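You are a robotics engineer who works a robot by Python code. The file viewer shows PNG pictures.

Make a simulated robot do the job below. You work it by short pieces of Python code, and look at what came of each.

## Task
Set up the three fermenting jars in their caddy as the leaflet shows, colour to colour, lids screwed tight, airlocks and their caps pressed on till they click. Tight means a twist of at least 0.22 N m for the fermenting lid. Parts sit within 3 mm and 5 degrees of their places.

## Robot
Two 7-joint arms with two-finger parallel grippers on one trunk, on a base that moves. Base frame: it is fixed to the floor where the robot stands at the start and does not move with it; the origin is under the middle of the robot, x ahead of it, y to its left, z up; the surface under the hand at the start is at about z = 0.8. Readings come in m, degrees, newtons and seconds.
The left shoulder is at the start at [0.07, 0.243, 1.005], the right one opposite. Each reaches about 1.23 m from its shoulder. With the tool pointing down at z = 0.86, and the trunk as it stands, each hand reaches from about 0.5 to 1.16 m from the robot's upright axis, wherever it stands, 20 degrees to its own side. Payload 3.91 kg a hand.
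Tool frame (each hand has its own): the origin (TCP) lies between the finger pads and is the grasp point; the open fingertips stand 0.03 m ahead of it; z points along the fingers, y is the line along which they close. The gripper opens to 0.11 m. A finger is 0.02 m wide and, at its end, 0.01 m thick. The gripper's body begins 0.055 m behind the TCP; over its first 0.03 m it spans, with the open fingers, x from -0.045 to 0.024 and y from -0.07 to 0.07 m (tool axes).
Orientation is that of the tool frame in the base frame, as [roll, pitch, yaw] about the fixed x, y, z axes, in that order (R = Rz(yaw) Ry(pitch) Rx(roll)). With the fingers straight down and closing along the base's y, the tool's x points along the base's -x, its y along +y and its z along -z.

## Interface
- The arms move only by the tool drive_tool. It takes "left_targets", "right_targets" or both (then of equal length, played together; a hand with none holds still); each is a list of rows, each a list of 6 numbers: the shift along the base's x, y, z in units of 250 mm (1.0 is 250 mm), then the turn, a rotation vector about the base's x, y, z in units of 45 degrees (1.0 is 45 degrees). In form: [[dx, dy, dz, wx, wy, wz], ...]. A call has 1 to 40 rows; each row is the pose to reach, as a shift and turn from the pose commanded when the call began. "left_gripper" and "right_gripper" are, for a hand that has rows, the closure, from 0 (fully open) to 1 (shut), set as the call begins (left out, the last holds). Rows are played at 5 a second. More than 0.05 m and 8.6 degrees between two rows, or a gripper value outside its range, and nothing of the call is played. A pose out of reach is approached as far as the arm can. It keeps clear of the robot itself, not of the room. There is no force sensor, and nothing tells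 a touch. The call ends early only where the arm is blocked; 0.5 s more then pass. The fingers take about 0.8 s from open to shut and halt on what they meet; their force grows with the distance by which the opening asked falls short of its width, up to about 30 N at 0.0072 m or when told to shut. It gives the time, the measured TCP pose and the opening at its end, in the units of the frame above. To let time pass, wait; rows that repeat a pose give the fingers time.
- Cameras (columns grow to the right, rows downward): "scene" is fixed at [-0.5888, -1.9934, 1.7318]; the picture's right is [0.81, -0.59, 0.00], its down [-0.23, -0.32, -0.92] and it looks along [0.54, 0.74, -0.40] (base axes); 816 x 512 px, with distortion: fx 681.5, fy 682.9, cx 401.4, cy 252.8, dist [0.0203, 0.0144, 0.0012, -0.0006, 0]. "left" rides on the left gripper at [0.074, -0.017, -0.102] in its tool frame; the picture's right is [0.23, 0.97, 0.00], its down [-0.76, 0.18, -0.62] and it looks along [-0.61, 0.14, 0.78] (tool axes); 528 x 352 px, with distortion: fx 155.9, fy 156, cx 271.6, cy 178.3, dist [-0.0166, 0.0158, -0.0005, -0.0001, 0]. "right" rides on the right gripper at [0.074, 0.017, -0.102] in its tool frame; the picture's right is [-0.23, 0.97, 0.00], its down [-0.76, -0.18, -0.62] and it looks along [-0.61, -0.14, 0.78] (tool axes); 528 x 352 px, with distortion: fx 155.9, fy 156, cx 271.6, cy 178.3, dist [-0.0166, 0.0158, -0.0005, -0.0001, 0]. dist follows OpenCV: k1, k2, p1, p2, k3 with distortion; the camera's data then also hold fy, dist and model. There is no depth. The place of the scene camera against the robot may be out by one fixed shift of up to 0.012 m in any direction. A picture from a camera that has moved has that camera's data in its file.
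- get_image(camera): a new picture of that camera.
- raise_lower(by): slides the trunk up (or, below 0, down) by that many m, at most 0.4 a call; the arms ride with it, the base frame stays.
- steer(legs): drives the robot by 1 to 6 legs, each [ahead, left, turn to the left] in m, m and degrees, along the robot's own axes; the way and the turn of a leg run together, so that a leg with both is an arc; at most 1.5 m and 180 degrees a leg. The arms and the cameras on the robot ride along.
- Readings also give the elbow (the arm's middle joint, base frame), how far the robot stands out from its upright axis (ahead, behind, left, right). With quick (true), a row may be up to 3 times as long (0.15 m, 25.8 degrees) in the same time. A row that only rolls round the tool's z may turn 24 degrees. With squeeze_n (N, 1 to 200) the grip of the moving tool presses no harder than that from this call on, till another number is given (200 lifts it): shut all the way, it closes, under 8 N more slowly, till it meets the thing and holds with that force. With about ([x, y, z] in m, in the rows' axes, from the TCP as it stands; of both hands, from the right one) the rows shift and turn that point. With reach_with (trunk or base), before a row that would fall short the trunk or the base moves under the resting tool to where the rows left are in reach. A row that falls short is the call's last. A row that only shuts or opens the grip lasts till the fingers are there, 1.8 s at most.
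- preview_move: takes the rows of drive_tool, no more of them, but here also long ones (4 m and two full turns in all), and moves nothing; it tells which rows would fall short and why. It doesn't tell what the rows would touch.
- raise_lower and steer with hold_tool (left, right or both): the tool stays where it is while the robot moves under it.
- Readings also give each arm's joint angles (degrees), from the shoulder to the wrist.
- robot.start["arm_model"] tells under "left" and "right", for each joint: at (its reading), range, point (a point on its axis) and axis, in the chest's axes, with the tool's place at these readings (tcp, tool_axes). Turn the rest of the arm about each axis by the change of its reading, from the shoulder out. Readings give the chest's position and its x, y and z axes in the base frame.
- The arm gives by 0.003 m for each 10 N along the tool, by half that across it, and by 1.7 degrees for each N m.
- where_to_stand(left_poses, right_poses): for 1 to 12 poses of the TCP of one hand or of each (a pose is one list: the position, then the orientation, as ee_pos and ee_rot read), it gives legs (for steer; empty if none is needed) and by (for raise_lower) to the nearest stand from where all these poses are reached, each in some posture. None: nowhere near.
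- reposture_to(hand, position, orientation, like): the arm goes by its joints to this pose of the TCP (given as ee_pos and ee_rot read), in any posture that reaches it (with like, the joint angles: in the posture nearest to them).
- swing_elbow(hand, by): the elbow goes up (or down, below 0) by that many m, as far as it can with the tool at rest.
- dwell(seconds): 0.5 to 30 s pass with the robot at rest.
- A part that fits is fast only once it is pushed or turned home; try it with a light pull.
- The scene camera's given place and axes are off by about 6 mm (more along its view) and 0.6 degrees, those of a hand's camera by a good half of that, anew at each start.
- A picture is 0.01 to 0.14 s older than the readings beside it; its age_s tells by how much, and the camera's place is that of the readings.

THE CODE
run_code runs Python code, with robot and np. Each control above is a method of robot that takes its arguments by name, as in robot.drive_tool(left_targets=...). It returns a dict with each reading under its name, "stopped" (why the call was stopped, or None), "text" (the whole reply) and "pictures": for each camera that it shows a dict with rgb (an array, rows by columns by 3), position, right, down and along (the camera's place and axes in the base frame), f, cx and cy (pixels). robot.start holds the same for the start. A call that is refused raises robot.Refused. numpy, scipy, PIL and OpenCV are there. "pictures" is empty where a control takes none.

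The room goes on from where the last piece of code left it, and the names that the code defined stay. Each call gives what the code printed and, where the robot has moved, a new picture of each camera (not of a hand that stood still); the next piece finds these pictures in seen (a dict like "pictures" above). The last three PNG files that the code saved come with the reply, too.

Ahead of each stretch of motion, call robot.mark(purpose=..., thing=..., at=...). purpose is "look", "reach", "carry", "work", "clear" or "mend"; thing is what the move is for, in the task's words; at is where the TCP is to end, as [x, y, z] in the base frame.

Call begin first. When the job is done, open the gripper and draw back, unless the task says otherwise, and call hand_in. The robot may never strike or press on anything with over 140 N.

Request:
begin()

```text
The code runs in /workdir/runs/start0.
t: 0.0
left_ee_pos: [0.7749, -0.0907, 1.1575]
left_ee_rot: [179.9, 0.0, -180.0]
left_finger_gap: 0.1099
left_joint angles: [103.7, 13.1, -70.5, 80.0, -80.2, 113.9, -108.8]
left_elbow: [0.587, 0.3297, 1.1442]
right_ee_pos: [0.404, -0.6195, 1.1145]
right_ee_rot: [179.9, -0.1, -180.0]
right_finger_gap: 0.1101
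right_joint angles: [38.1, 127.6, -23.8, 120.5, 124.7, -91.3, 11.0]
right_elbow: [-0.1007, -0.682, 1.278]
trunk travel left (down, up): [-0.45, 0.49]
robot x, y, heading: [-0.0005, -0.0001, -0.0]
stands out: [0.833, 0.27, 0.419, 0.776]
chest position: [0.0066, -0.0033, 1.0043]
chest axes: [[1.0, 0.0, -0.0067], [0.0, 1.0, 0.0041], [0.0067, -0.0041, 1.0]]
at 0 s; pictures: scene, right, left
```

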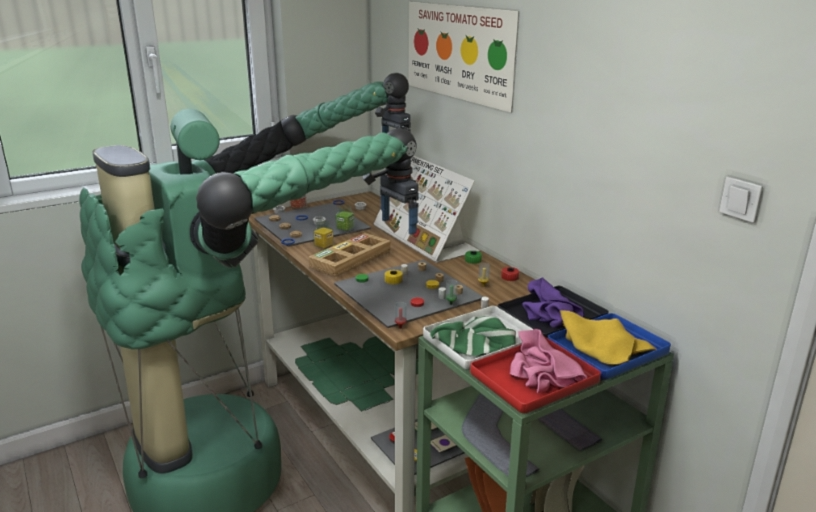

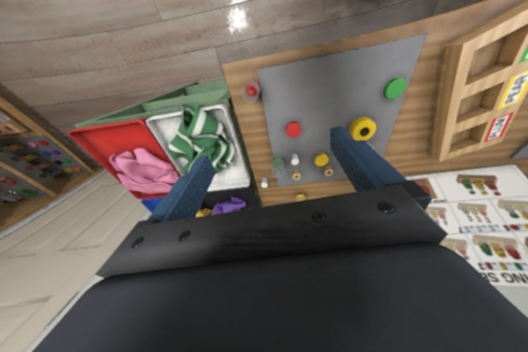

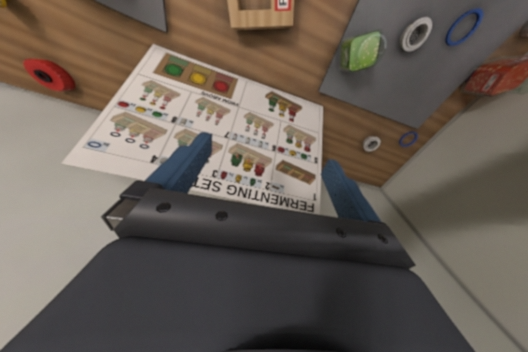

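```python
import cv2, json
from PIL import Image
s=robot.start
print(s.keys())
for k,v in s.items():
    if k not in('pictures','text'): print(k,v)
for c,p in s['pictures'].items():
    print(c,{k:v for k,v in p.items() if k!='rgb'})
def save(name,rgb,box=None,k=3):
    im=Image.fromarray(rgb)
    if box: im=im.crop(box)
    im=im.resize((int(im.width*k),int(im.height*k)),Image.LANCZOS); im.save(name)
P=s['pictures']
save('a.png',P['scene']['rgb'],(240,140,540,350),5)
save('b.png',P['left']['rgb'][::-1,::-1].copy(),(0,110,528,352),3)
save('c.png',P['right']['rgb'][::-1,::-1].copy(),(0,90,330,352),4)
```

```text
dict_keys(['stopped', 'text', 't', 'left_ee_pos', 'left_ee_rot', 'left_finger_gap', 'left_joint angles', 'left_elbow', 'right_ee_pos', 'right_ee_rot', 'right_finger_gap', 'right_joint angles', 'right_elbow', 'trunk travel left (down, up)', 'robot x, y, heading', 'stands out', 'chest position', 'chest axes', 'pictures', 'arm_model'])
stopped None
t 0.0
left_ee_pos [0.7749, -0.0907, 1.1575]
left_ee_rot [179.9, 0.0, -180.0]
left_finger_gap 0.1099
left_joint angles [103.7, 13.1, -70.5, 80.0, -80.2, 113.9, -108.8]
left_elbow [0.587, 0.3297, 1.1442]
right_ee_pos [0.404, -0.6195, 1.1145]
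right_ee_rot [179.9, -0.1, -180.0]
right_finger_gap 0.1101
right_joint angles [38.1, 127.6, -23.8, 120.5, 124.7, -91.3, 11.0]
right_elbow [-0.1007, -0.682, 1.278]
trunk travel left (down, up) [-0.45, 0.49]
robot x, y, heading [-0.0005, -0.0001, -0.0]
stands out [0.833, 0.27, 0.419, 0.776]
chest position [0.0066, -0.0033, 1.0043]
chest axes [[1.0, 0.0, -0.0067], [0.0, 1.0, 0.0041], [0.0067, -0.0041, 1.0]]
arm_model {'left': {'at': [103.68, 13.12, -70.52, 79.96, -80.15, 113.87, -108.79], 'range': [[-66.0, 170.0], [-23.0, 147.0], [-147.0, 147.0], [2.0, 144.0], [-164.0, 164.0], [-115.0, 115.0], [-172.0, 172.0]], 'point': [[0.0633, 0.16, 0.0005], [0.0633, 0.2466, 0.0002], [0.2166, 0.2836, 0.0384], [0.5789, 0.3358, 0.1417], [0.6588, 0.2122, 0.2141], [0.757, -0.0807, 0.3548], [0.7577, -0.081, 0.2998]], 'axis': [[0.0, -1.0, 0.0041], [-0.243, 0.004, 0.97], [-0.9447, -0.2279, -0.2357], [0.3025, -0.3284, -0.8948], [-0.2893, 0.8629, -0.4145], [0.9466, 0.3224, 0.0106], [-0.0135, 0.0068, 0.9999]], 'slides': [False, False, False, False, False, False, False], 'tcp': [0.7595, -0.082, 0.1648], 'tool_axes': [[-0.9999, -0.0003, -0.0135], [-0.0002, 1.0, -0.0068], [0.0135, -0.0068, -0.9999]]}, 'right': {'at': [38.15, 127.62, -23.78, 120.49, 124.74, -91.27, 10.95], 'range': [[-66.0, 170.0], [-23.0, 147.0], [-147.0, 147.0], [2.0, 144.0], [-164.0, 164.0], [-115.0, 115.0], [-172.0, 172.0]], 'point': [[0.0633, -0.1518, 0.0018], [0.0633, -0.2384, 0.0021], [0.0016, -0.3666, 0.0801], [-0.1084, -0.6748, 0.274], [0.0534, -0.6744, 0.3007], [0.3865, -0.6099, 0.3119], [0.3872, -0.6103, 0.2569]], 'axis': [[0.0, -1.0, 0.0041], [-0.7823, -0.0025, -0.6229], [-0.3802, -0.7902, 0.4807], [-0.1361, 0.5619, 0.816], [0.9813, 0.1899, 0.0329], [0.1897, -0.9818, 0.0092], [0.0124, -0.007, -0.9999]], 'slides': [False, False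, False, False, False, False, False], 'tcp': [0.3888, -0.6112, 0.1219], 'tool_axes': [[-0.9999, 0.0002, -0.0124], [0.0003, 1.0, -0.007], [0.0124, -0.007, -0.9999]]}}
scene {'position': array([-0.5888, -1.9934,  1.7318]), 'right': array([ 0.8084, -0.5887,  0.    ]), 'down': array([-0.2337, -0.321 , -0.9178]), 'along': array([ 0.5403,  0.7419, -0.3971]), 'f': 681.5, 'cx': 401.4, 'cy': 252.8, 'fy': 682.9, 'dist': array([ 0.0203,  0.0144,  0.0012, -0.0006,  0.    ]), 'model': 'radial', 'age_s': 0.129}
right {'position': array([ 0.3297, -0.6044,  1.2167]), 'right': array([2.276e-01, 9.738e-01, 5.000e-04]), 'down': array([ 0.7622, -0.1784,  0.6222]), 'along': array([ 0.606 , -0.1412, -0.7828]), 'f': 155.9, 'cx': 271.6, 'cy': 178.3, 'fy': 156.0, 'dist': array([-0.0166,  0.0158, -0.0005, -0.0001,  0.    ]), 'model': 'radial', 'age_s': 0.033}
left {'position': array([ 0.7016, -0.1084,  1.2591]), 'right': array([-0.2269,  0.9739,  0.0018]), 'down': array([0.7615, 0.1762, 0.6237]), 'along': array([ 0.6071,  0.1428, -0.7816]), 'f': 155.9, 'cx': 271.6, 'cy': 178.3, 'fy': 156.0, 'dist': array([-0.0166,  0.0158, -0.0005, -0.0001,  0.    ]), 'model': 'radial', 'age_s': 0.04}
at 0 s; pictures: a.png, b.png, c.png
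```

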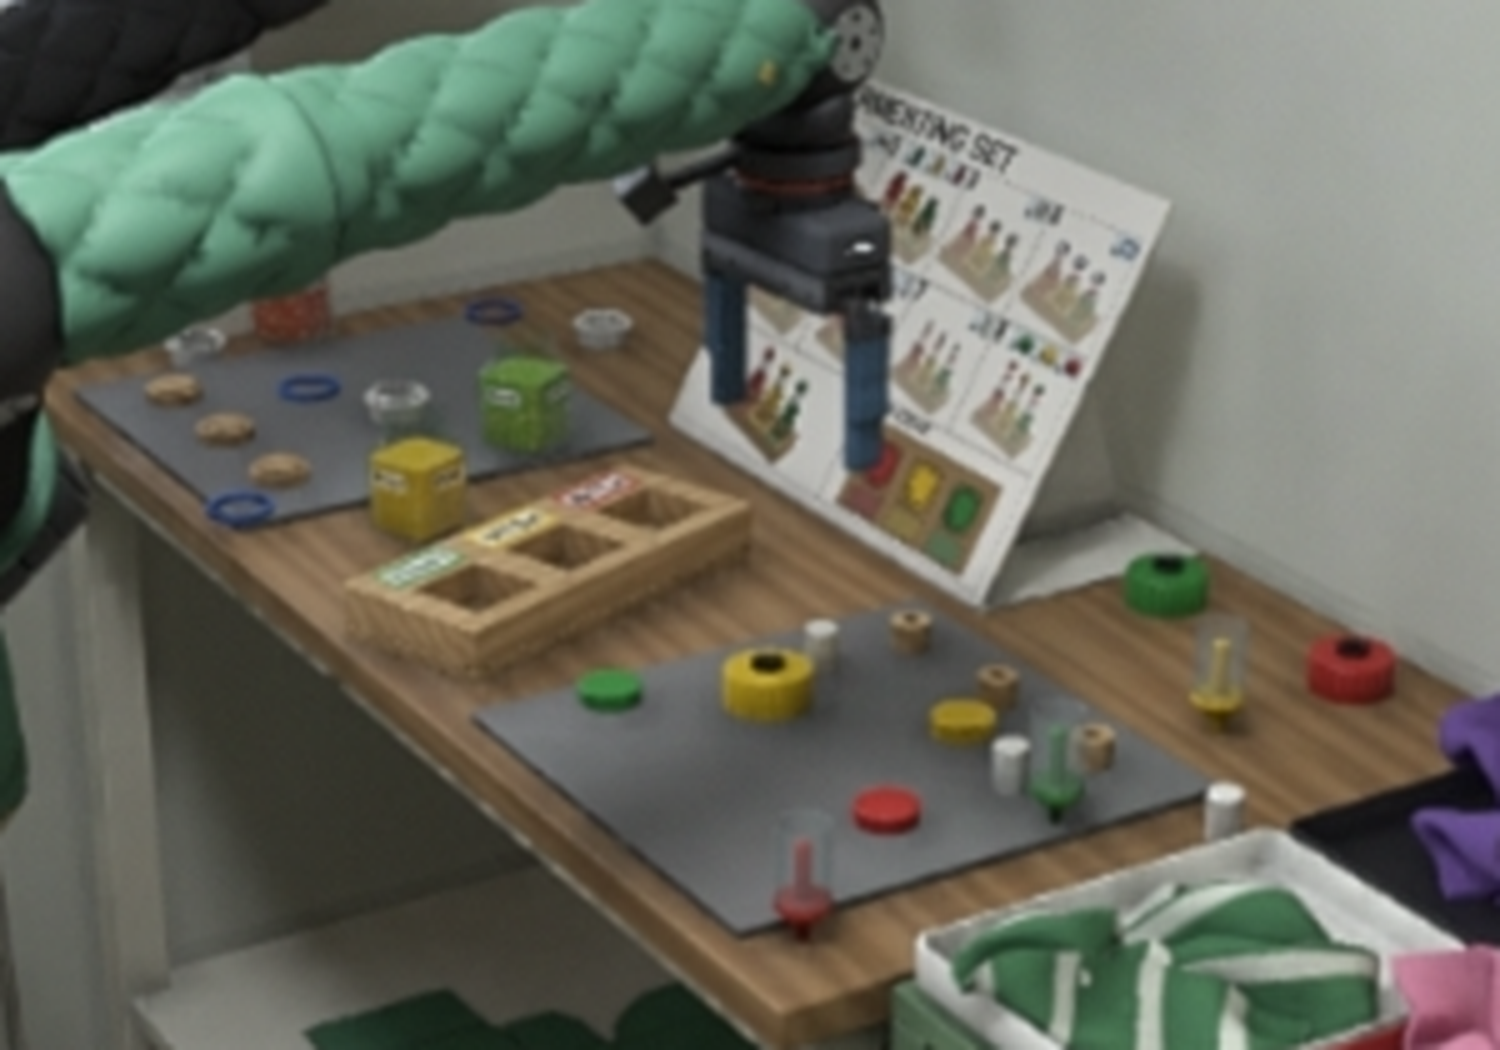

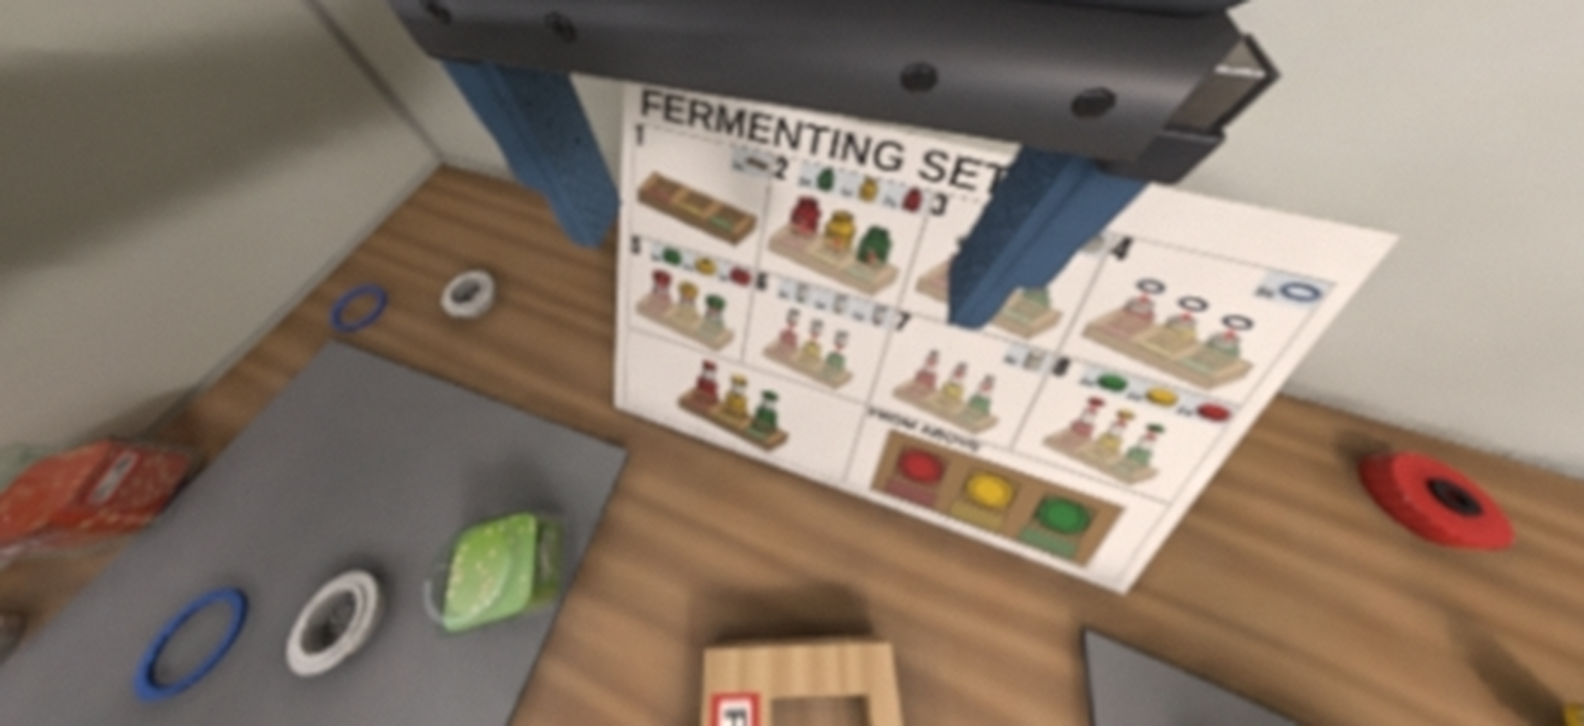

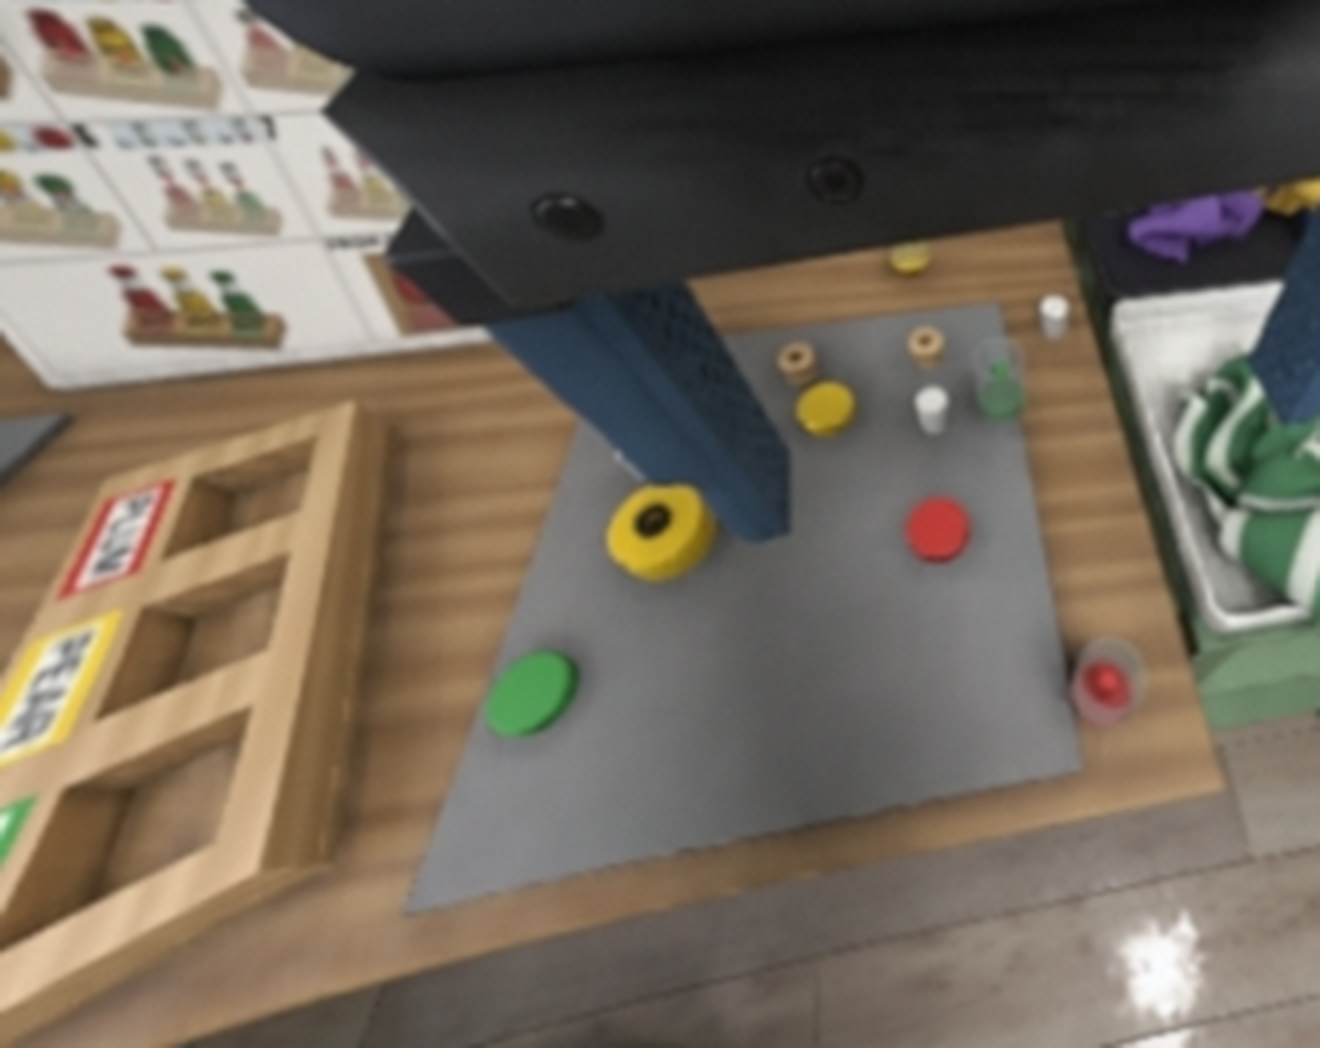

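```python
from scipy.spatial.transform import Rotation as Rot
def grab(c,n=1):
    ims=[];p=None
    for i in range(n):
        r=robot.get_image(camera=c); p=r['pictures'][c]; ims.append(p['rgb'].astype(np.float32))
    p=dict(p); p['rgb']=np.clip(np.mean(ims,0)+.5,0,255).astype(np.uint8); return p
def K(p): return np.array([[p['f'],0,p['cx']],[0,p.get('fy',p['f']),p['cy']],[0,0,1.]])
def Rm(p):
    R=np.array([p['right'],p['down'],p['along']],float); u,_,vt=np.linalg.svd(R); return u@vt
def proj(p,X):
    X=np.asarray(X,float); sh=X.shape[:-1]; Xc=(X.reshape(-1,3)-p['position'])@Rm(p).T
    z=np.maximum(Xc[:,2],1e-4); x=Xc[:,0]/z;y=Xc[:,1]/z; k1,k2,p1,p2,k3=p['dist']; r2=x*x+y*y
    r2c=np.minimum(r2,6); rad=1+k1*r2c+k2*r2c**2
    xd=x*rad+2*p1*x*y+p2*(r2+2*x*x); yd=y*rad+p1*(r2+2*y*y)+2*p2*x*y
    return np.stack([p['f']*xd+p['cx'],p['fy']*yd+p['cy']],-1).reshape(sh+(2,))
def ray(p,uv):
    n=cv2.undistortPointsIter(np.array(uv,float).reshape(-1,1,2),K(p),np.array(p['dist'],float),None,None,(3,100,1e-9)).reshape(-1,2)
    d=np.c_[n,np.ones(len(n))]@Rm(p); d/=np.linalg.norm(d,axis=1)[:,None]
    return d[0] if np.ndim(uv)==1 else d
def onz(p,uv,z):
    d=ray(p,uv); t=(z-p['position'][2])/d[...,2]; return p['position']+d*np.asarray(t)[...,None]
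def tri(obs):
    A=np.zeros((3,3));b=np.zeros(3)
    for p,uv in obs:
        d=ray(p,uv);M=np.eye(3)-np.outer(d,d);A+=M;b+=M@p['position']
    X=np.linalg.solve(A,b); return X,[np.round(proj(p,X)-uv,1) for p,uv in obs]
def ortho(p,z,x0,x1,y0,y1,res=0.0005,grid=0.05):
    # picture up = +x, picture right = -y
    xs=np.arange(x1,x0,-res);ys=np.arange(y1,y0,-res)
    X=np.stack(list(np.meshgrid(xs,ys,indexing='ij'))+[np.full((len(xs),len(ys)),z)],-1)
    uv=proj(p,X).astype(np.float32)
    im=cv2.remap(p['rgb'],uv[...,0],uv[...,1],cv2.INTER_CUBIC)
    if grid:
        ov=im.copy()
        for x in np.arange(np.ceil(x0/grid)*grid,x1,grid):
            r=int(round((x1-x)/res)); cv2.line(ov,(0,r),(im.shape[1],r),(0,255,255),1); cv2.putText(im,'%.3f'%x,(2,r-2),0,.4,(255,255,255),1);cv2.putText(ov,'%.3f'%x,(2,r-2),0,.4,(255,255,255),1)
        for y in np.arange(np.ceil(y0/grid)*grid,y1,grid):
            c=int(round((y1-y)/res)); cv2.line(ov,(c,0),(c,im.shape[0]),(0,255,255),1); cv2.putText(im,'%.3f'%y,(c+2,12),0,.4,(255,255,255),1);cv2.putText(ov,'%.3f'%y,(c+2,12),0,.4,(255,255,255),1)
        im=cv2.addWeighted(im,.7,ov,.3,0)
    return im
def wr(n,im): Image.fromarray(im).save(n)
def crop(p,box,k=5,tick=10):
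    x0,y0,x1,y1=box
    M=np.array([[k,0,-k*x0],[0,k,-k*y0]],float)
    im=cv2.warpAffine(p['rgb'],M,(int((x1-x0)*k),int((y1-y0)*k)),flags=cv2.INTER_CUBIC)
    if tick:
        for x in range(int(np.ceil(x0/tick)*tick),int(x1),tick):
            c=int((x-x0)*k); cv2.line(im,(c,0),(c,6),(0,255,255),1); cv2.putText(im,str(x),(c-10,17),0,.35,(0,255,255),1)
        for y in range(int(np.ceil(y0/tick)*tick),int(y1),tick):
            c=int((y-y0)*k); cv2.line(im,(0,c),(6,c),(0,255,255),1); cv2.putText(im,str(y),(8,c+4),0,.35,(0,255,255),1)
    return im
S0=grab('scene',8);L0=grab('left',8);R0=grab('right',8)
wr('a.png',crop(S0,(240,180,400,280),9))
wr('b.png',crop(S0,(330,230,530,340),7))
wr('c.png',crop(S0,(370,145,480,265),9))
print(robot.get_image(camera='scene')['text'])
```

```text
taken
at 0 s; pictures: a.png, b.png, c.png
```

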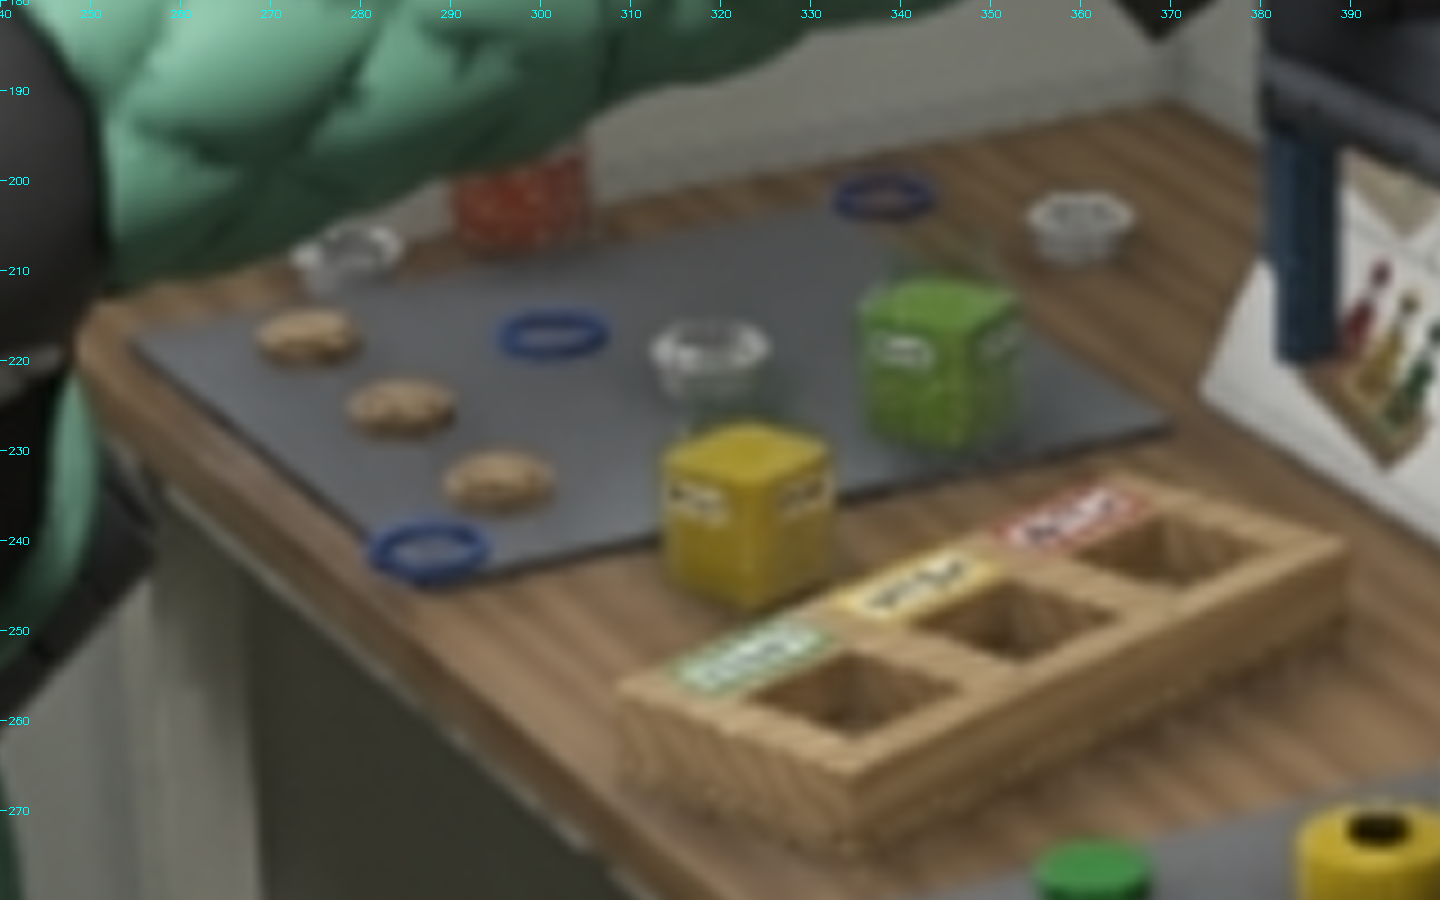

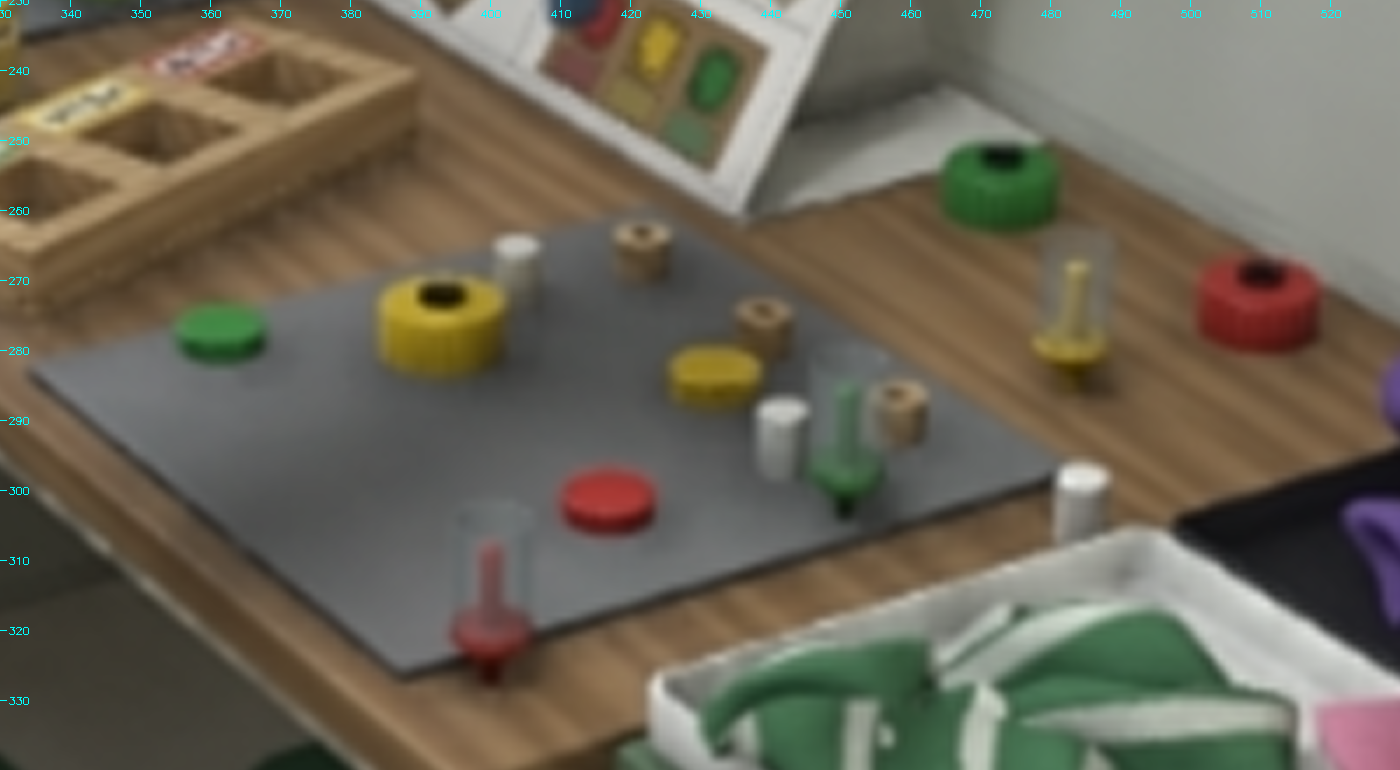

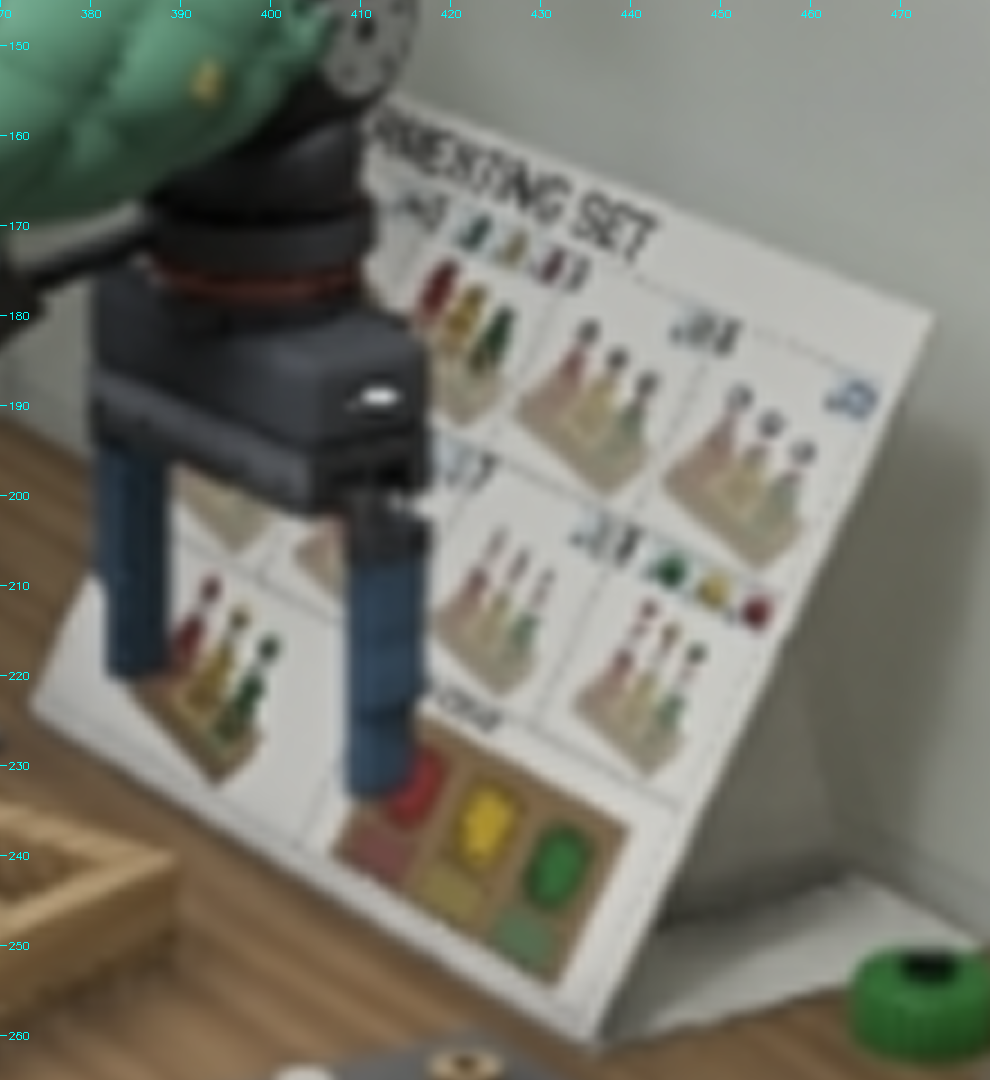

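```python
wr('a.png',ortho(S0,0.8,0.25,1.05,-0.85,0.45,0.001,0.1))
wr('b.png',np.vstack([ortho(L0,0.8,0.25,1.05,-0.85,0.45,0.001,0.1),ortho(R0,0.8,0.25,1.05,-0.85,0.45,0.001,0.1)]))
src=np.float32([[324,214],[65,161],[152,44],[323,106]])
und=lambda p,uv: cv2.undistortPoints(np.float32(uv).reshape(-1,1,2),K(p),p['dist'],P=K(p)).reshape(-1,2)
H=cv2.getPerspectiveTransform(np.float32([[0,0],[1400,0],[1400,1100],[0,1100]])+20,und(L0,[[319,222],[62,163],[152,44],[323,106]]))
im=cv2.undistort(L0['rgb'],K(L0),L0['dist'])
wr('c.png',cv2.warpPerspective(im,H,(1440,1140),flags=cv2.INTER_CUBIC|cv2.WARP_INVERSE_MAP))
```

```text
at 0 s; pictures: a.png, b.png, c.png
```

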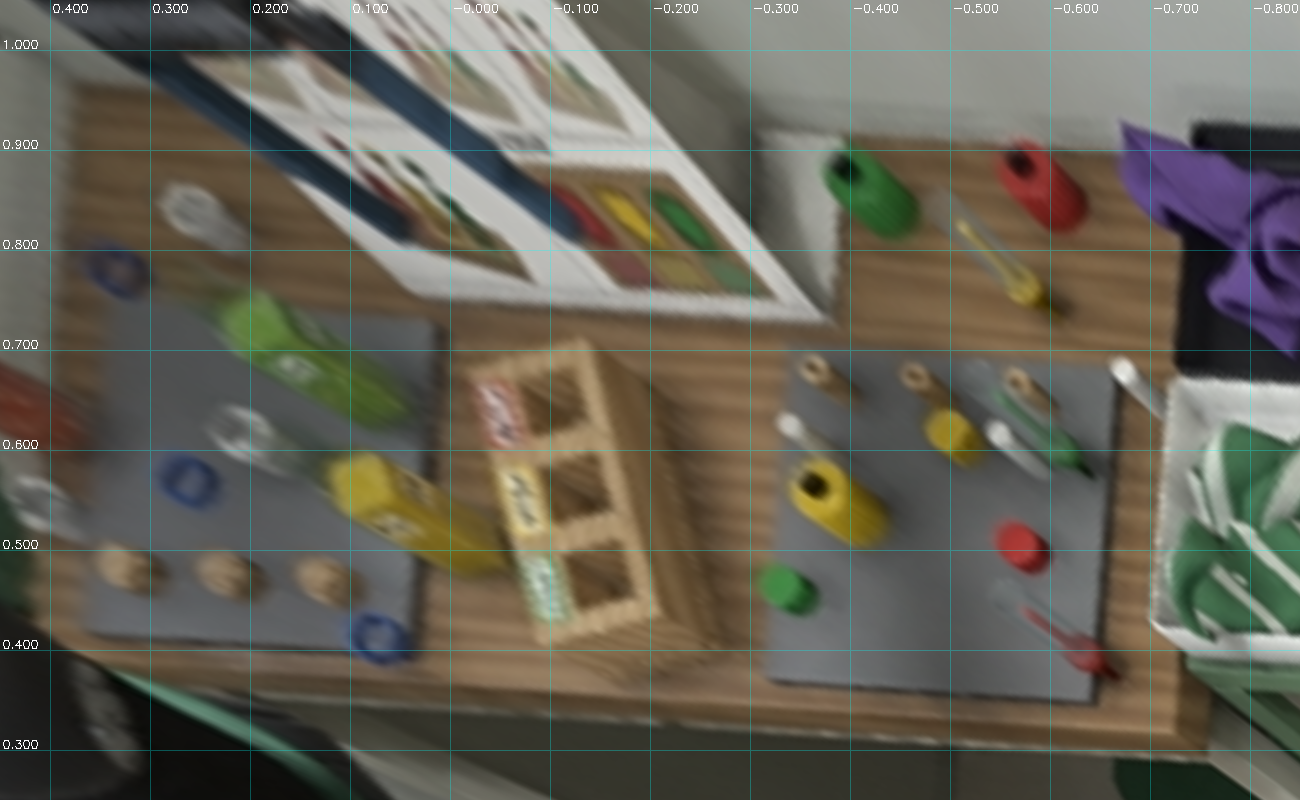

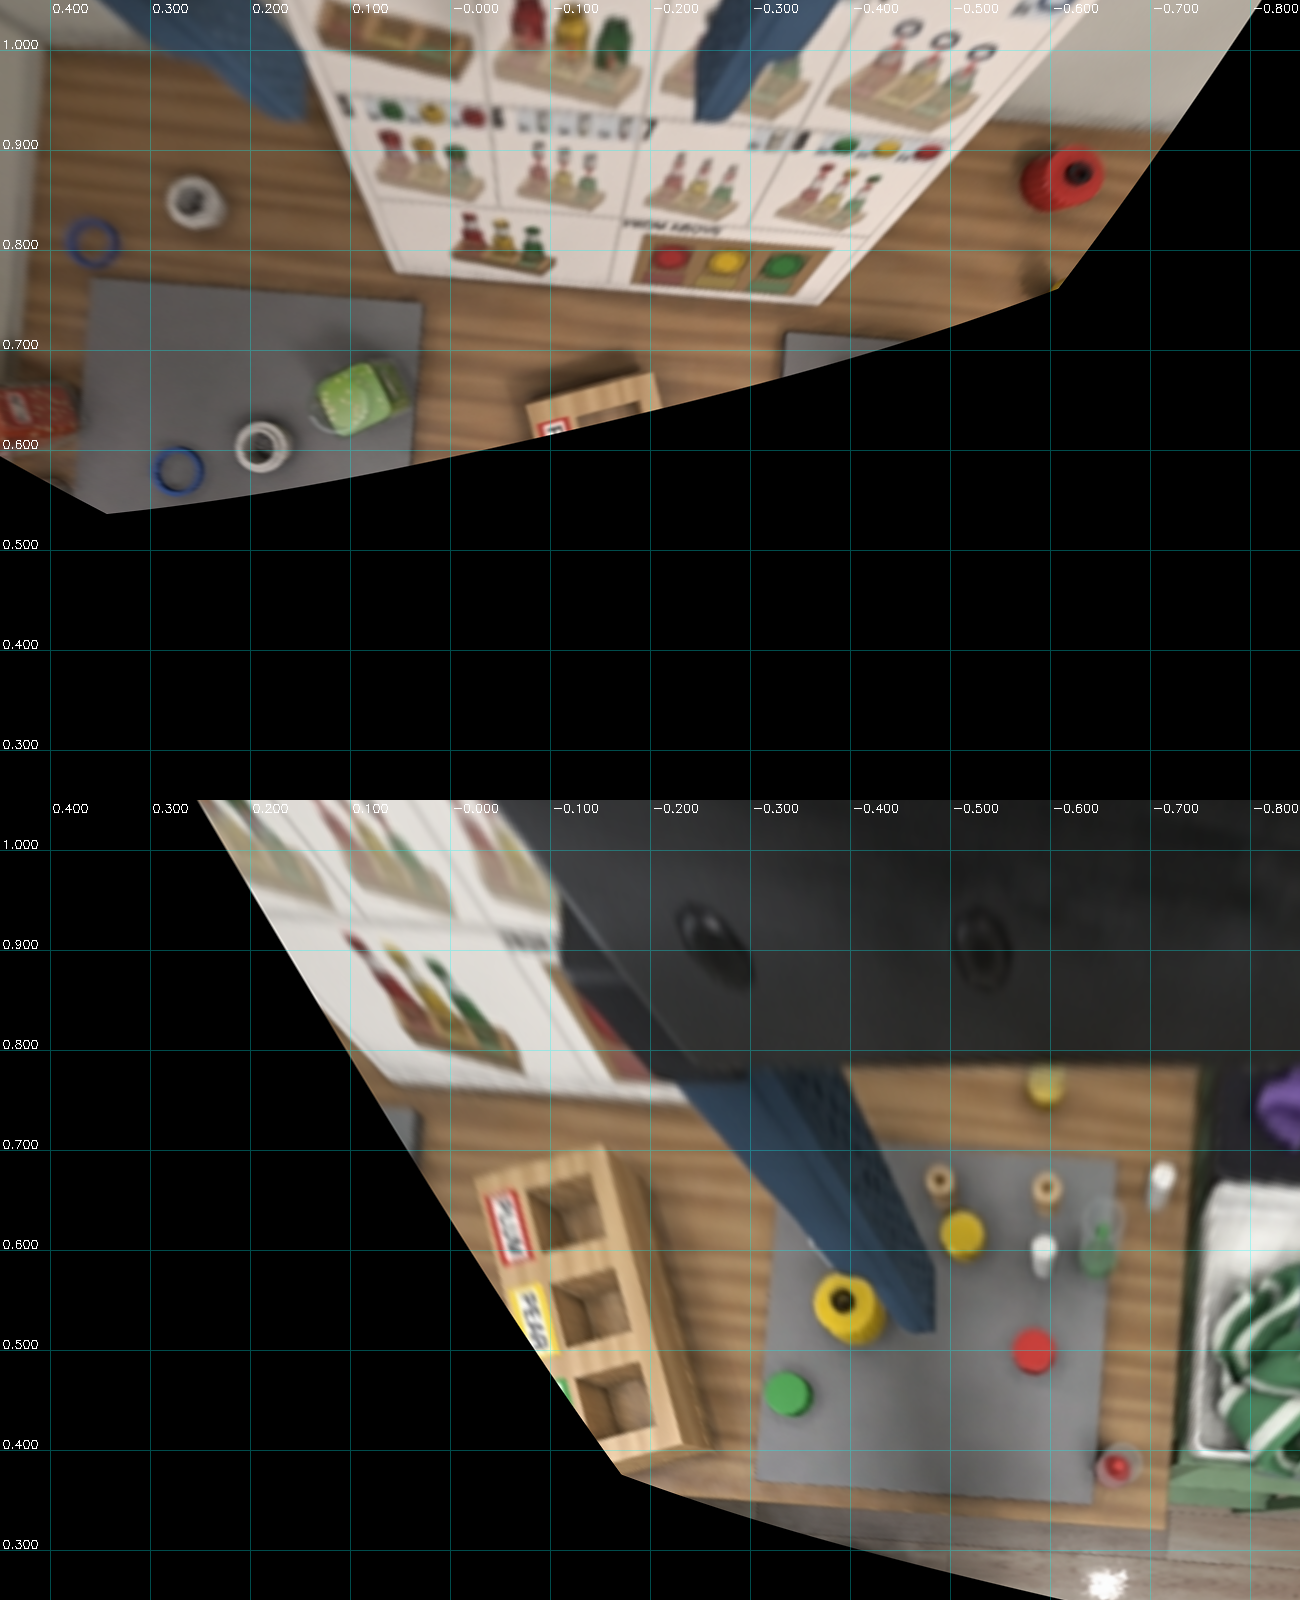

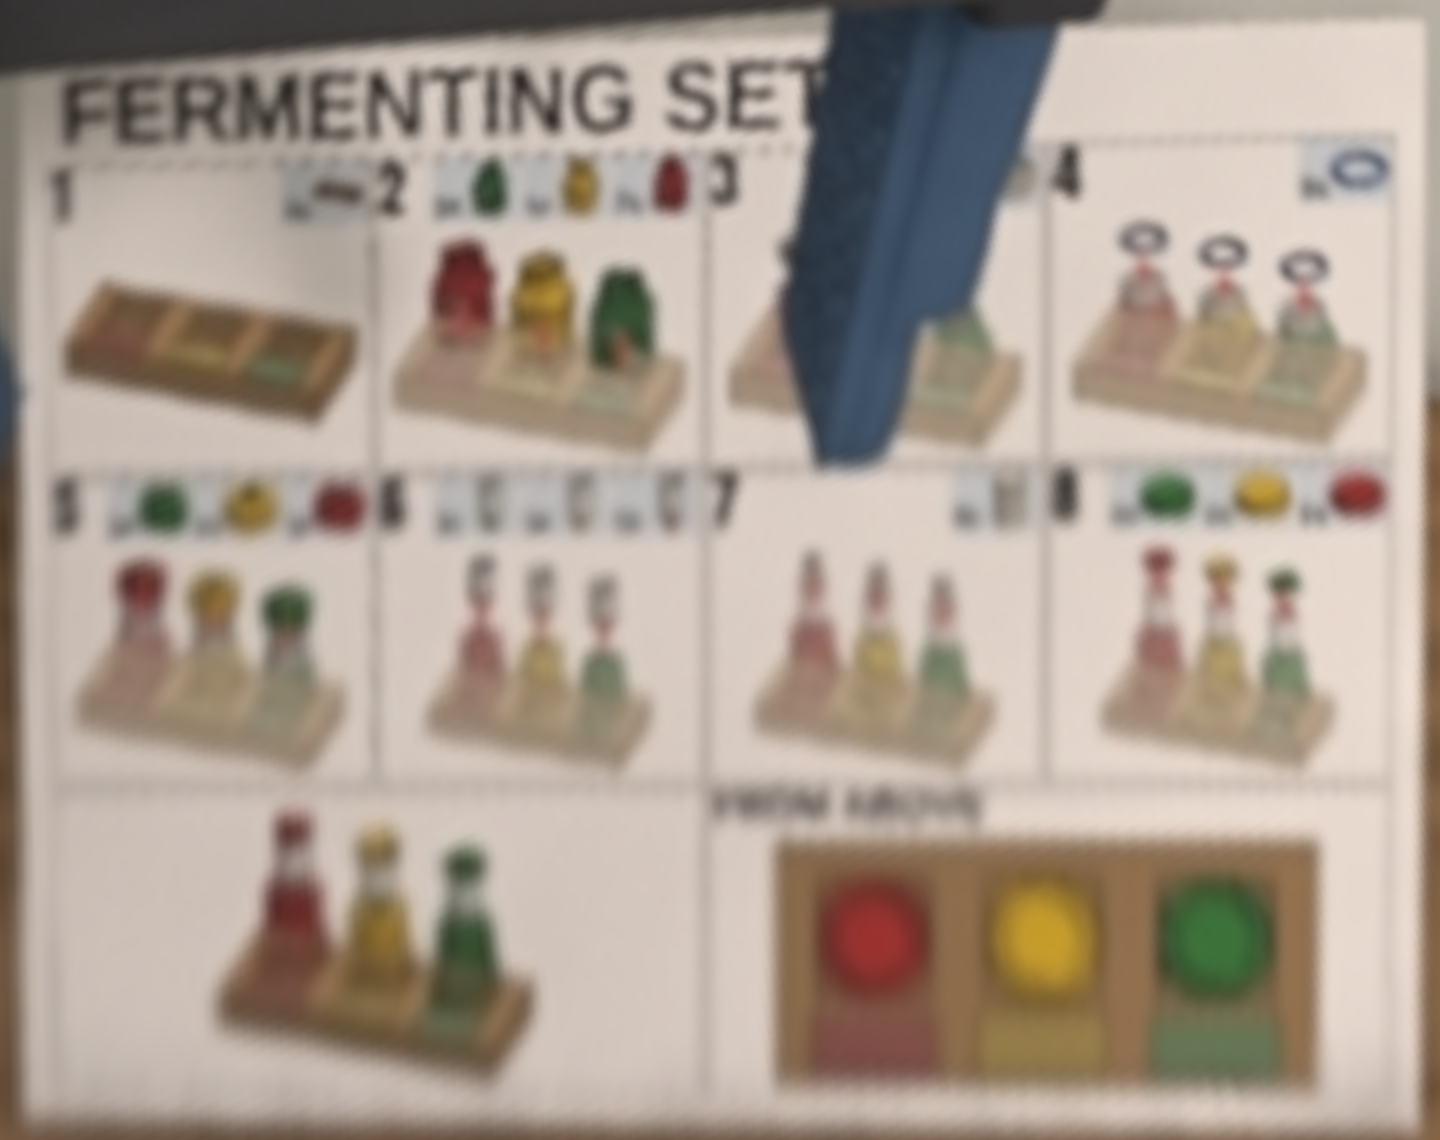

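```python
wr('a.png',crop(L0,(280,0,528,240),5,20))
wr('b.png',crop(R0,(200,0,528,230),4.5,20))
wr('c.png',crop(S0,(0,0,560,512),2.5,20))
```

```text
at 0 s; pictures: a.png, b.png, c.png
```

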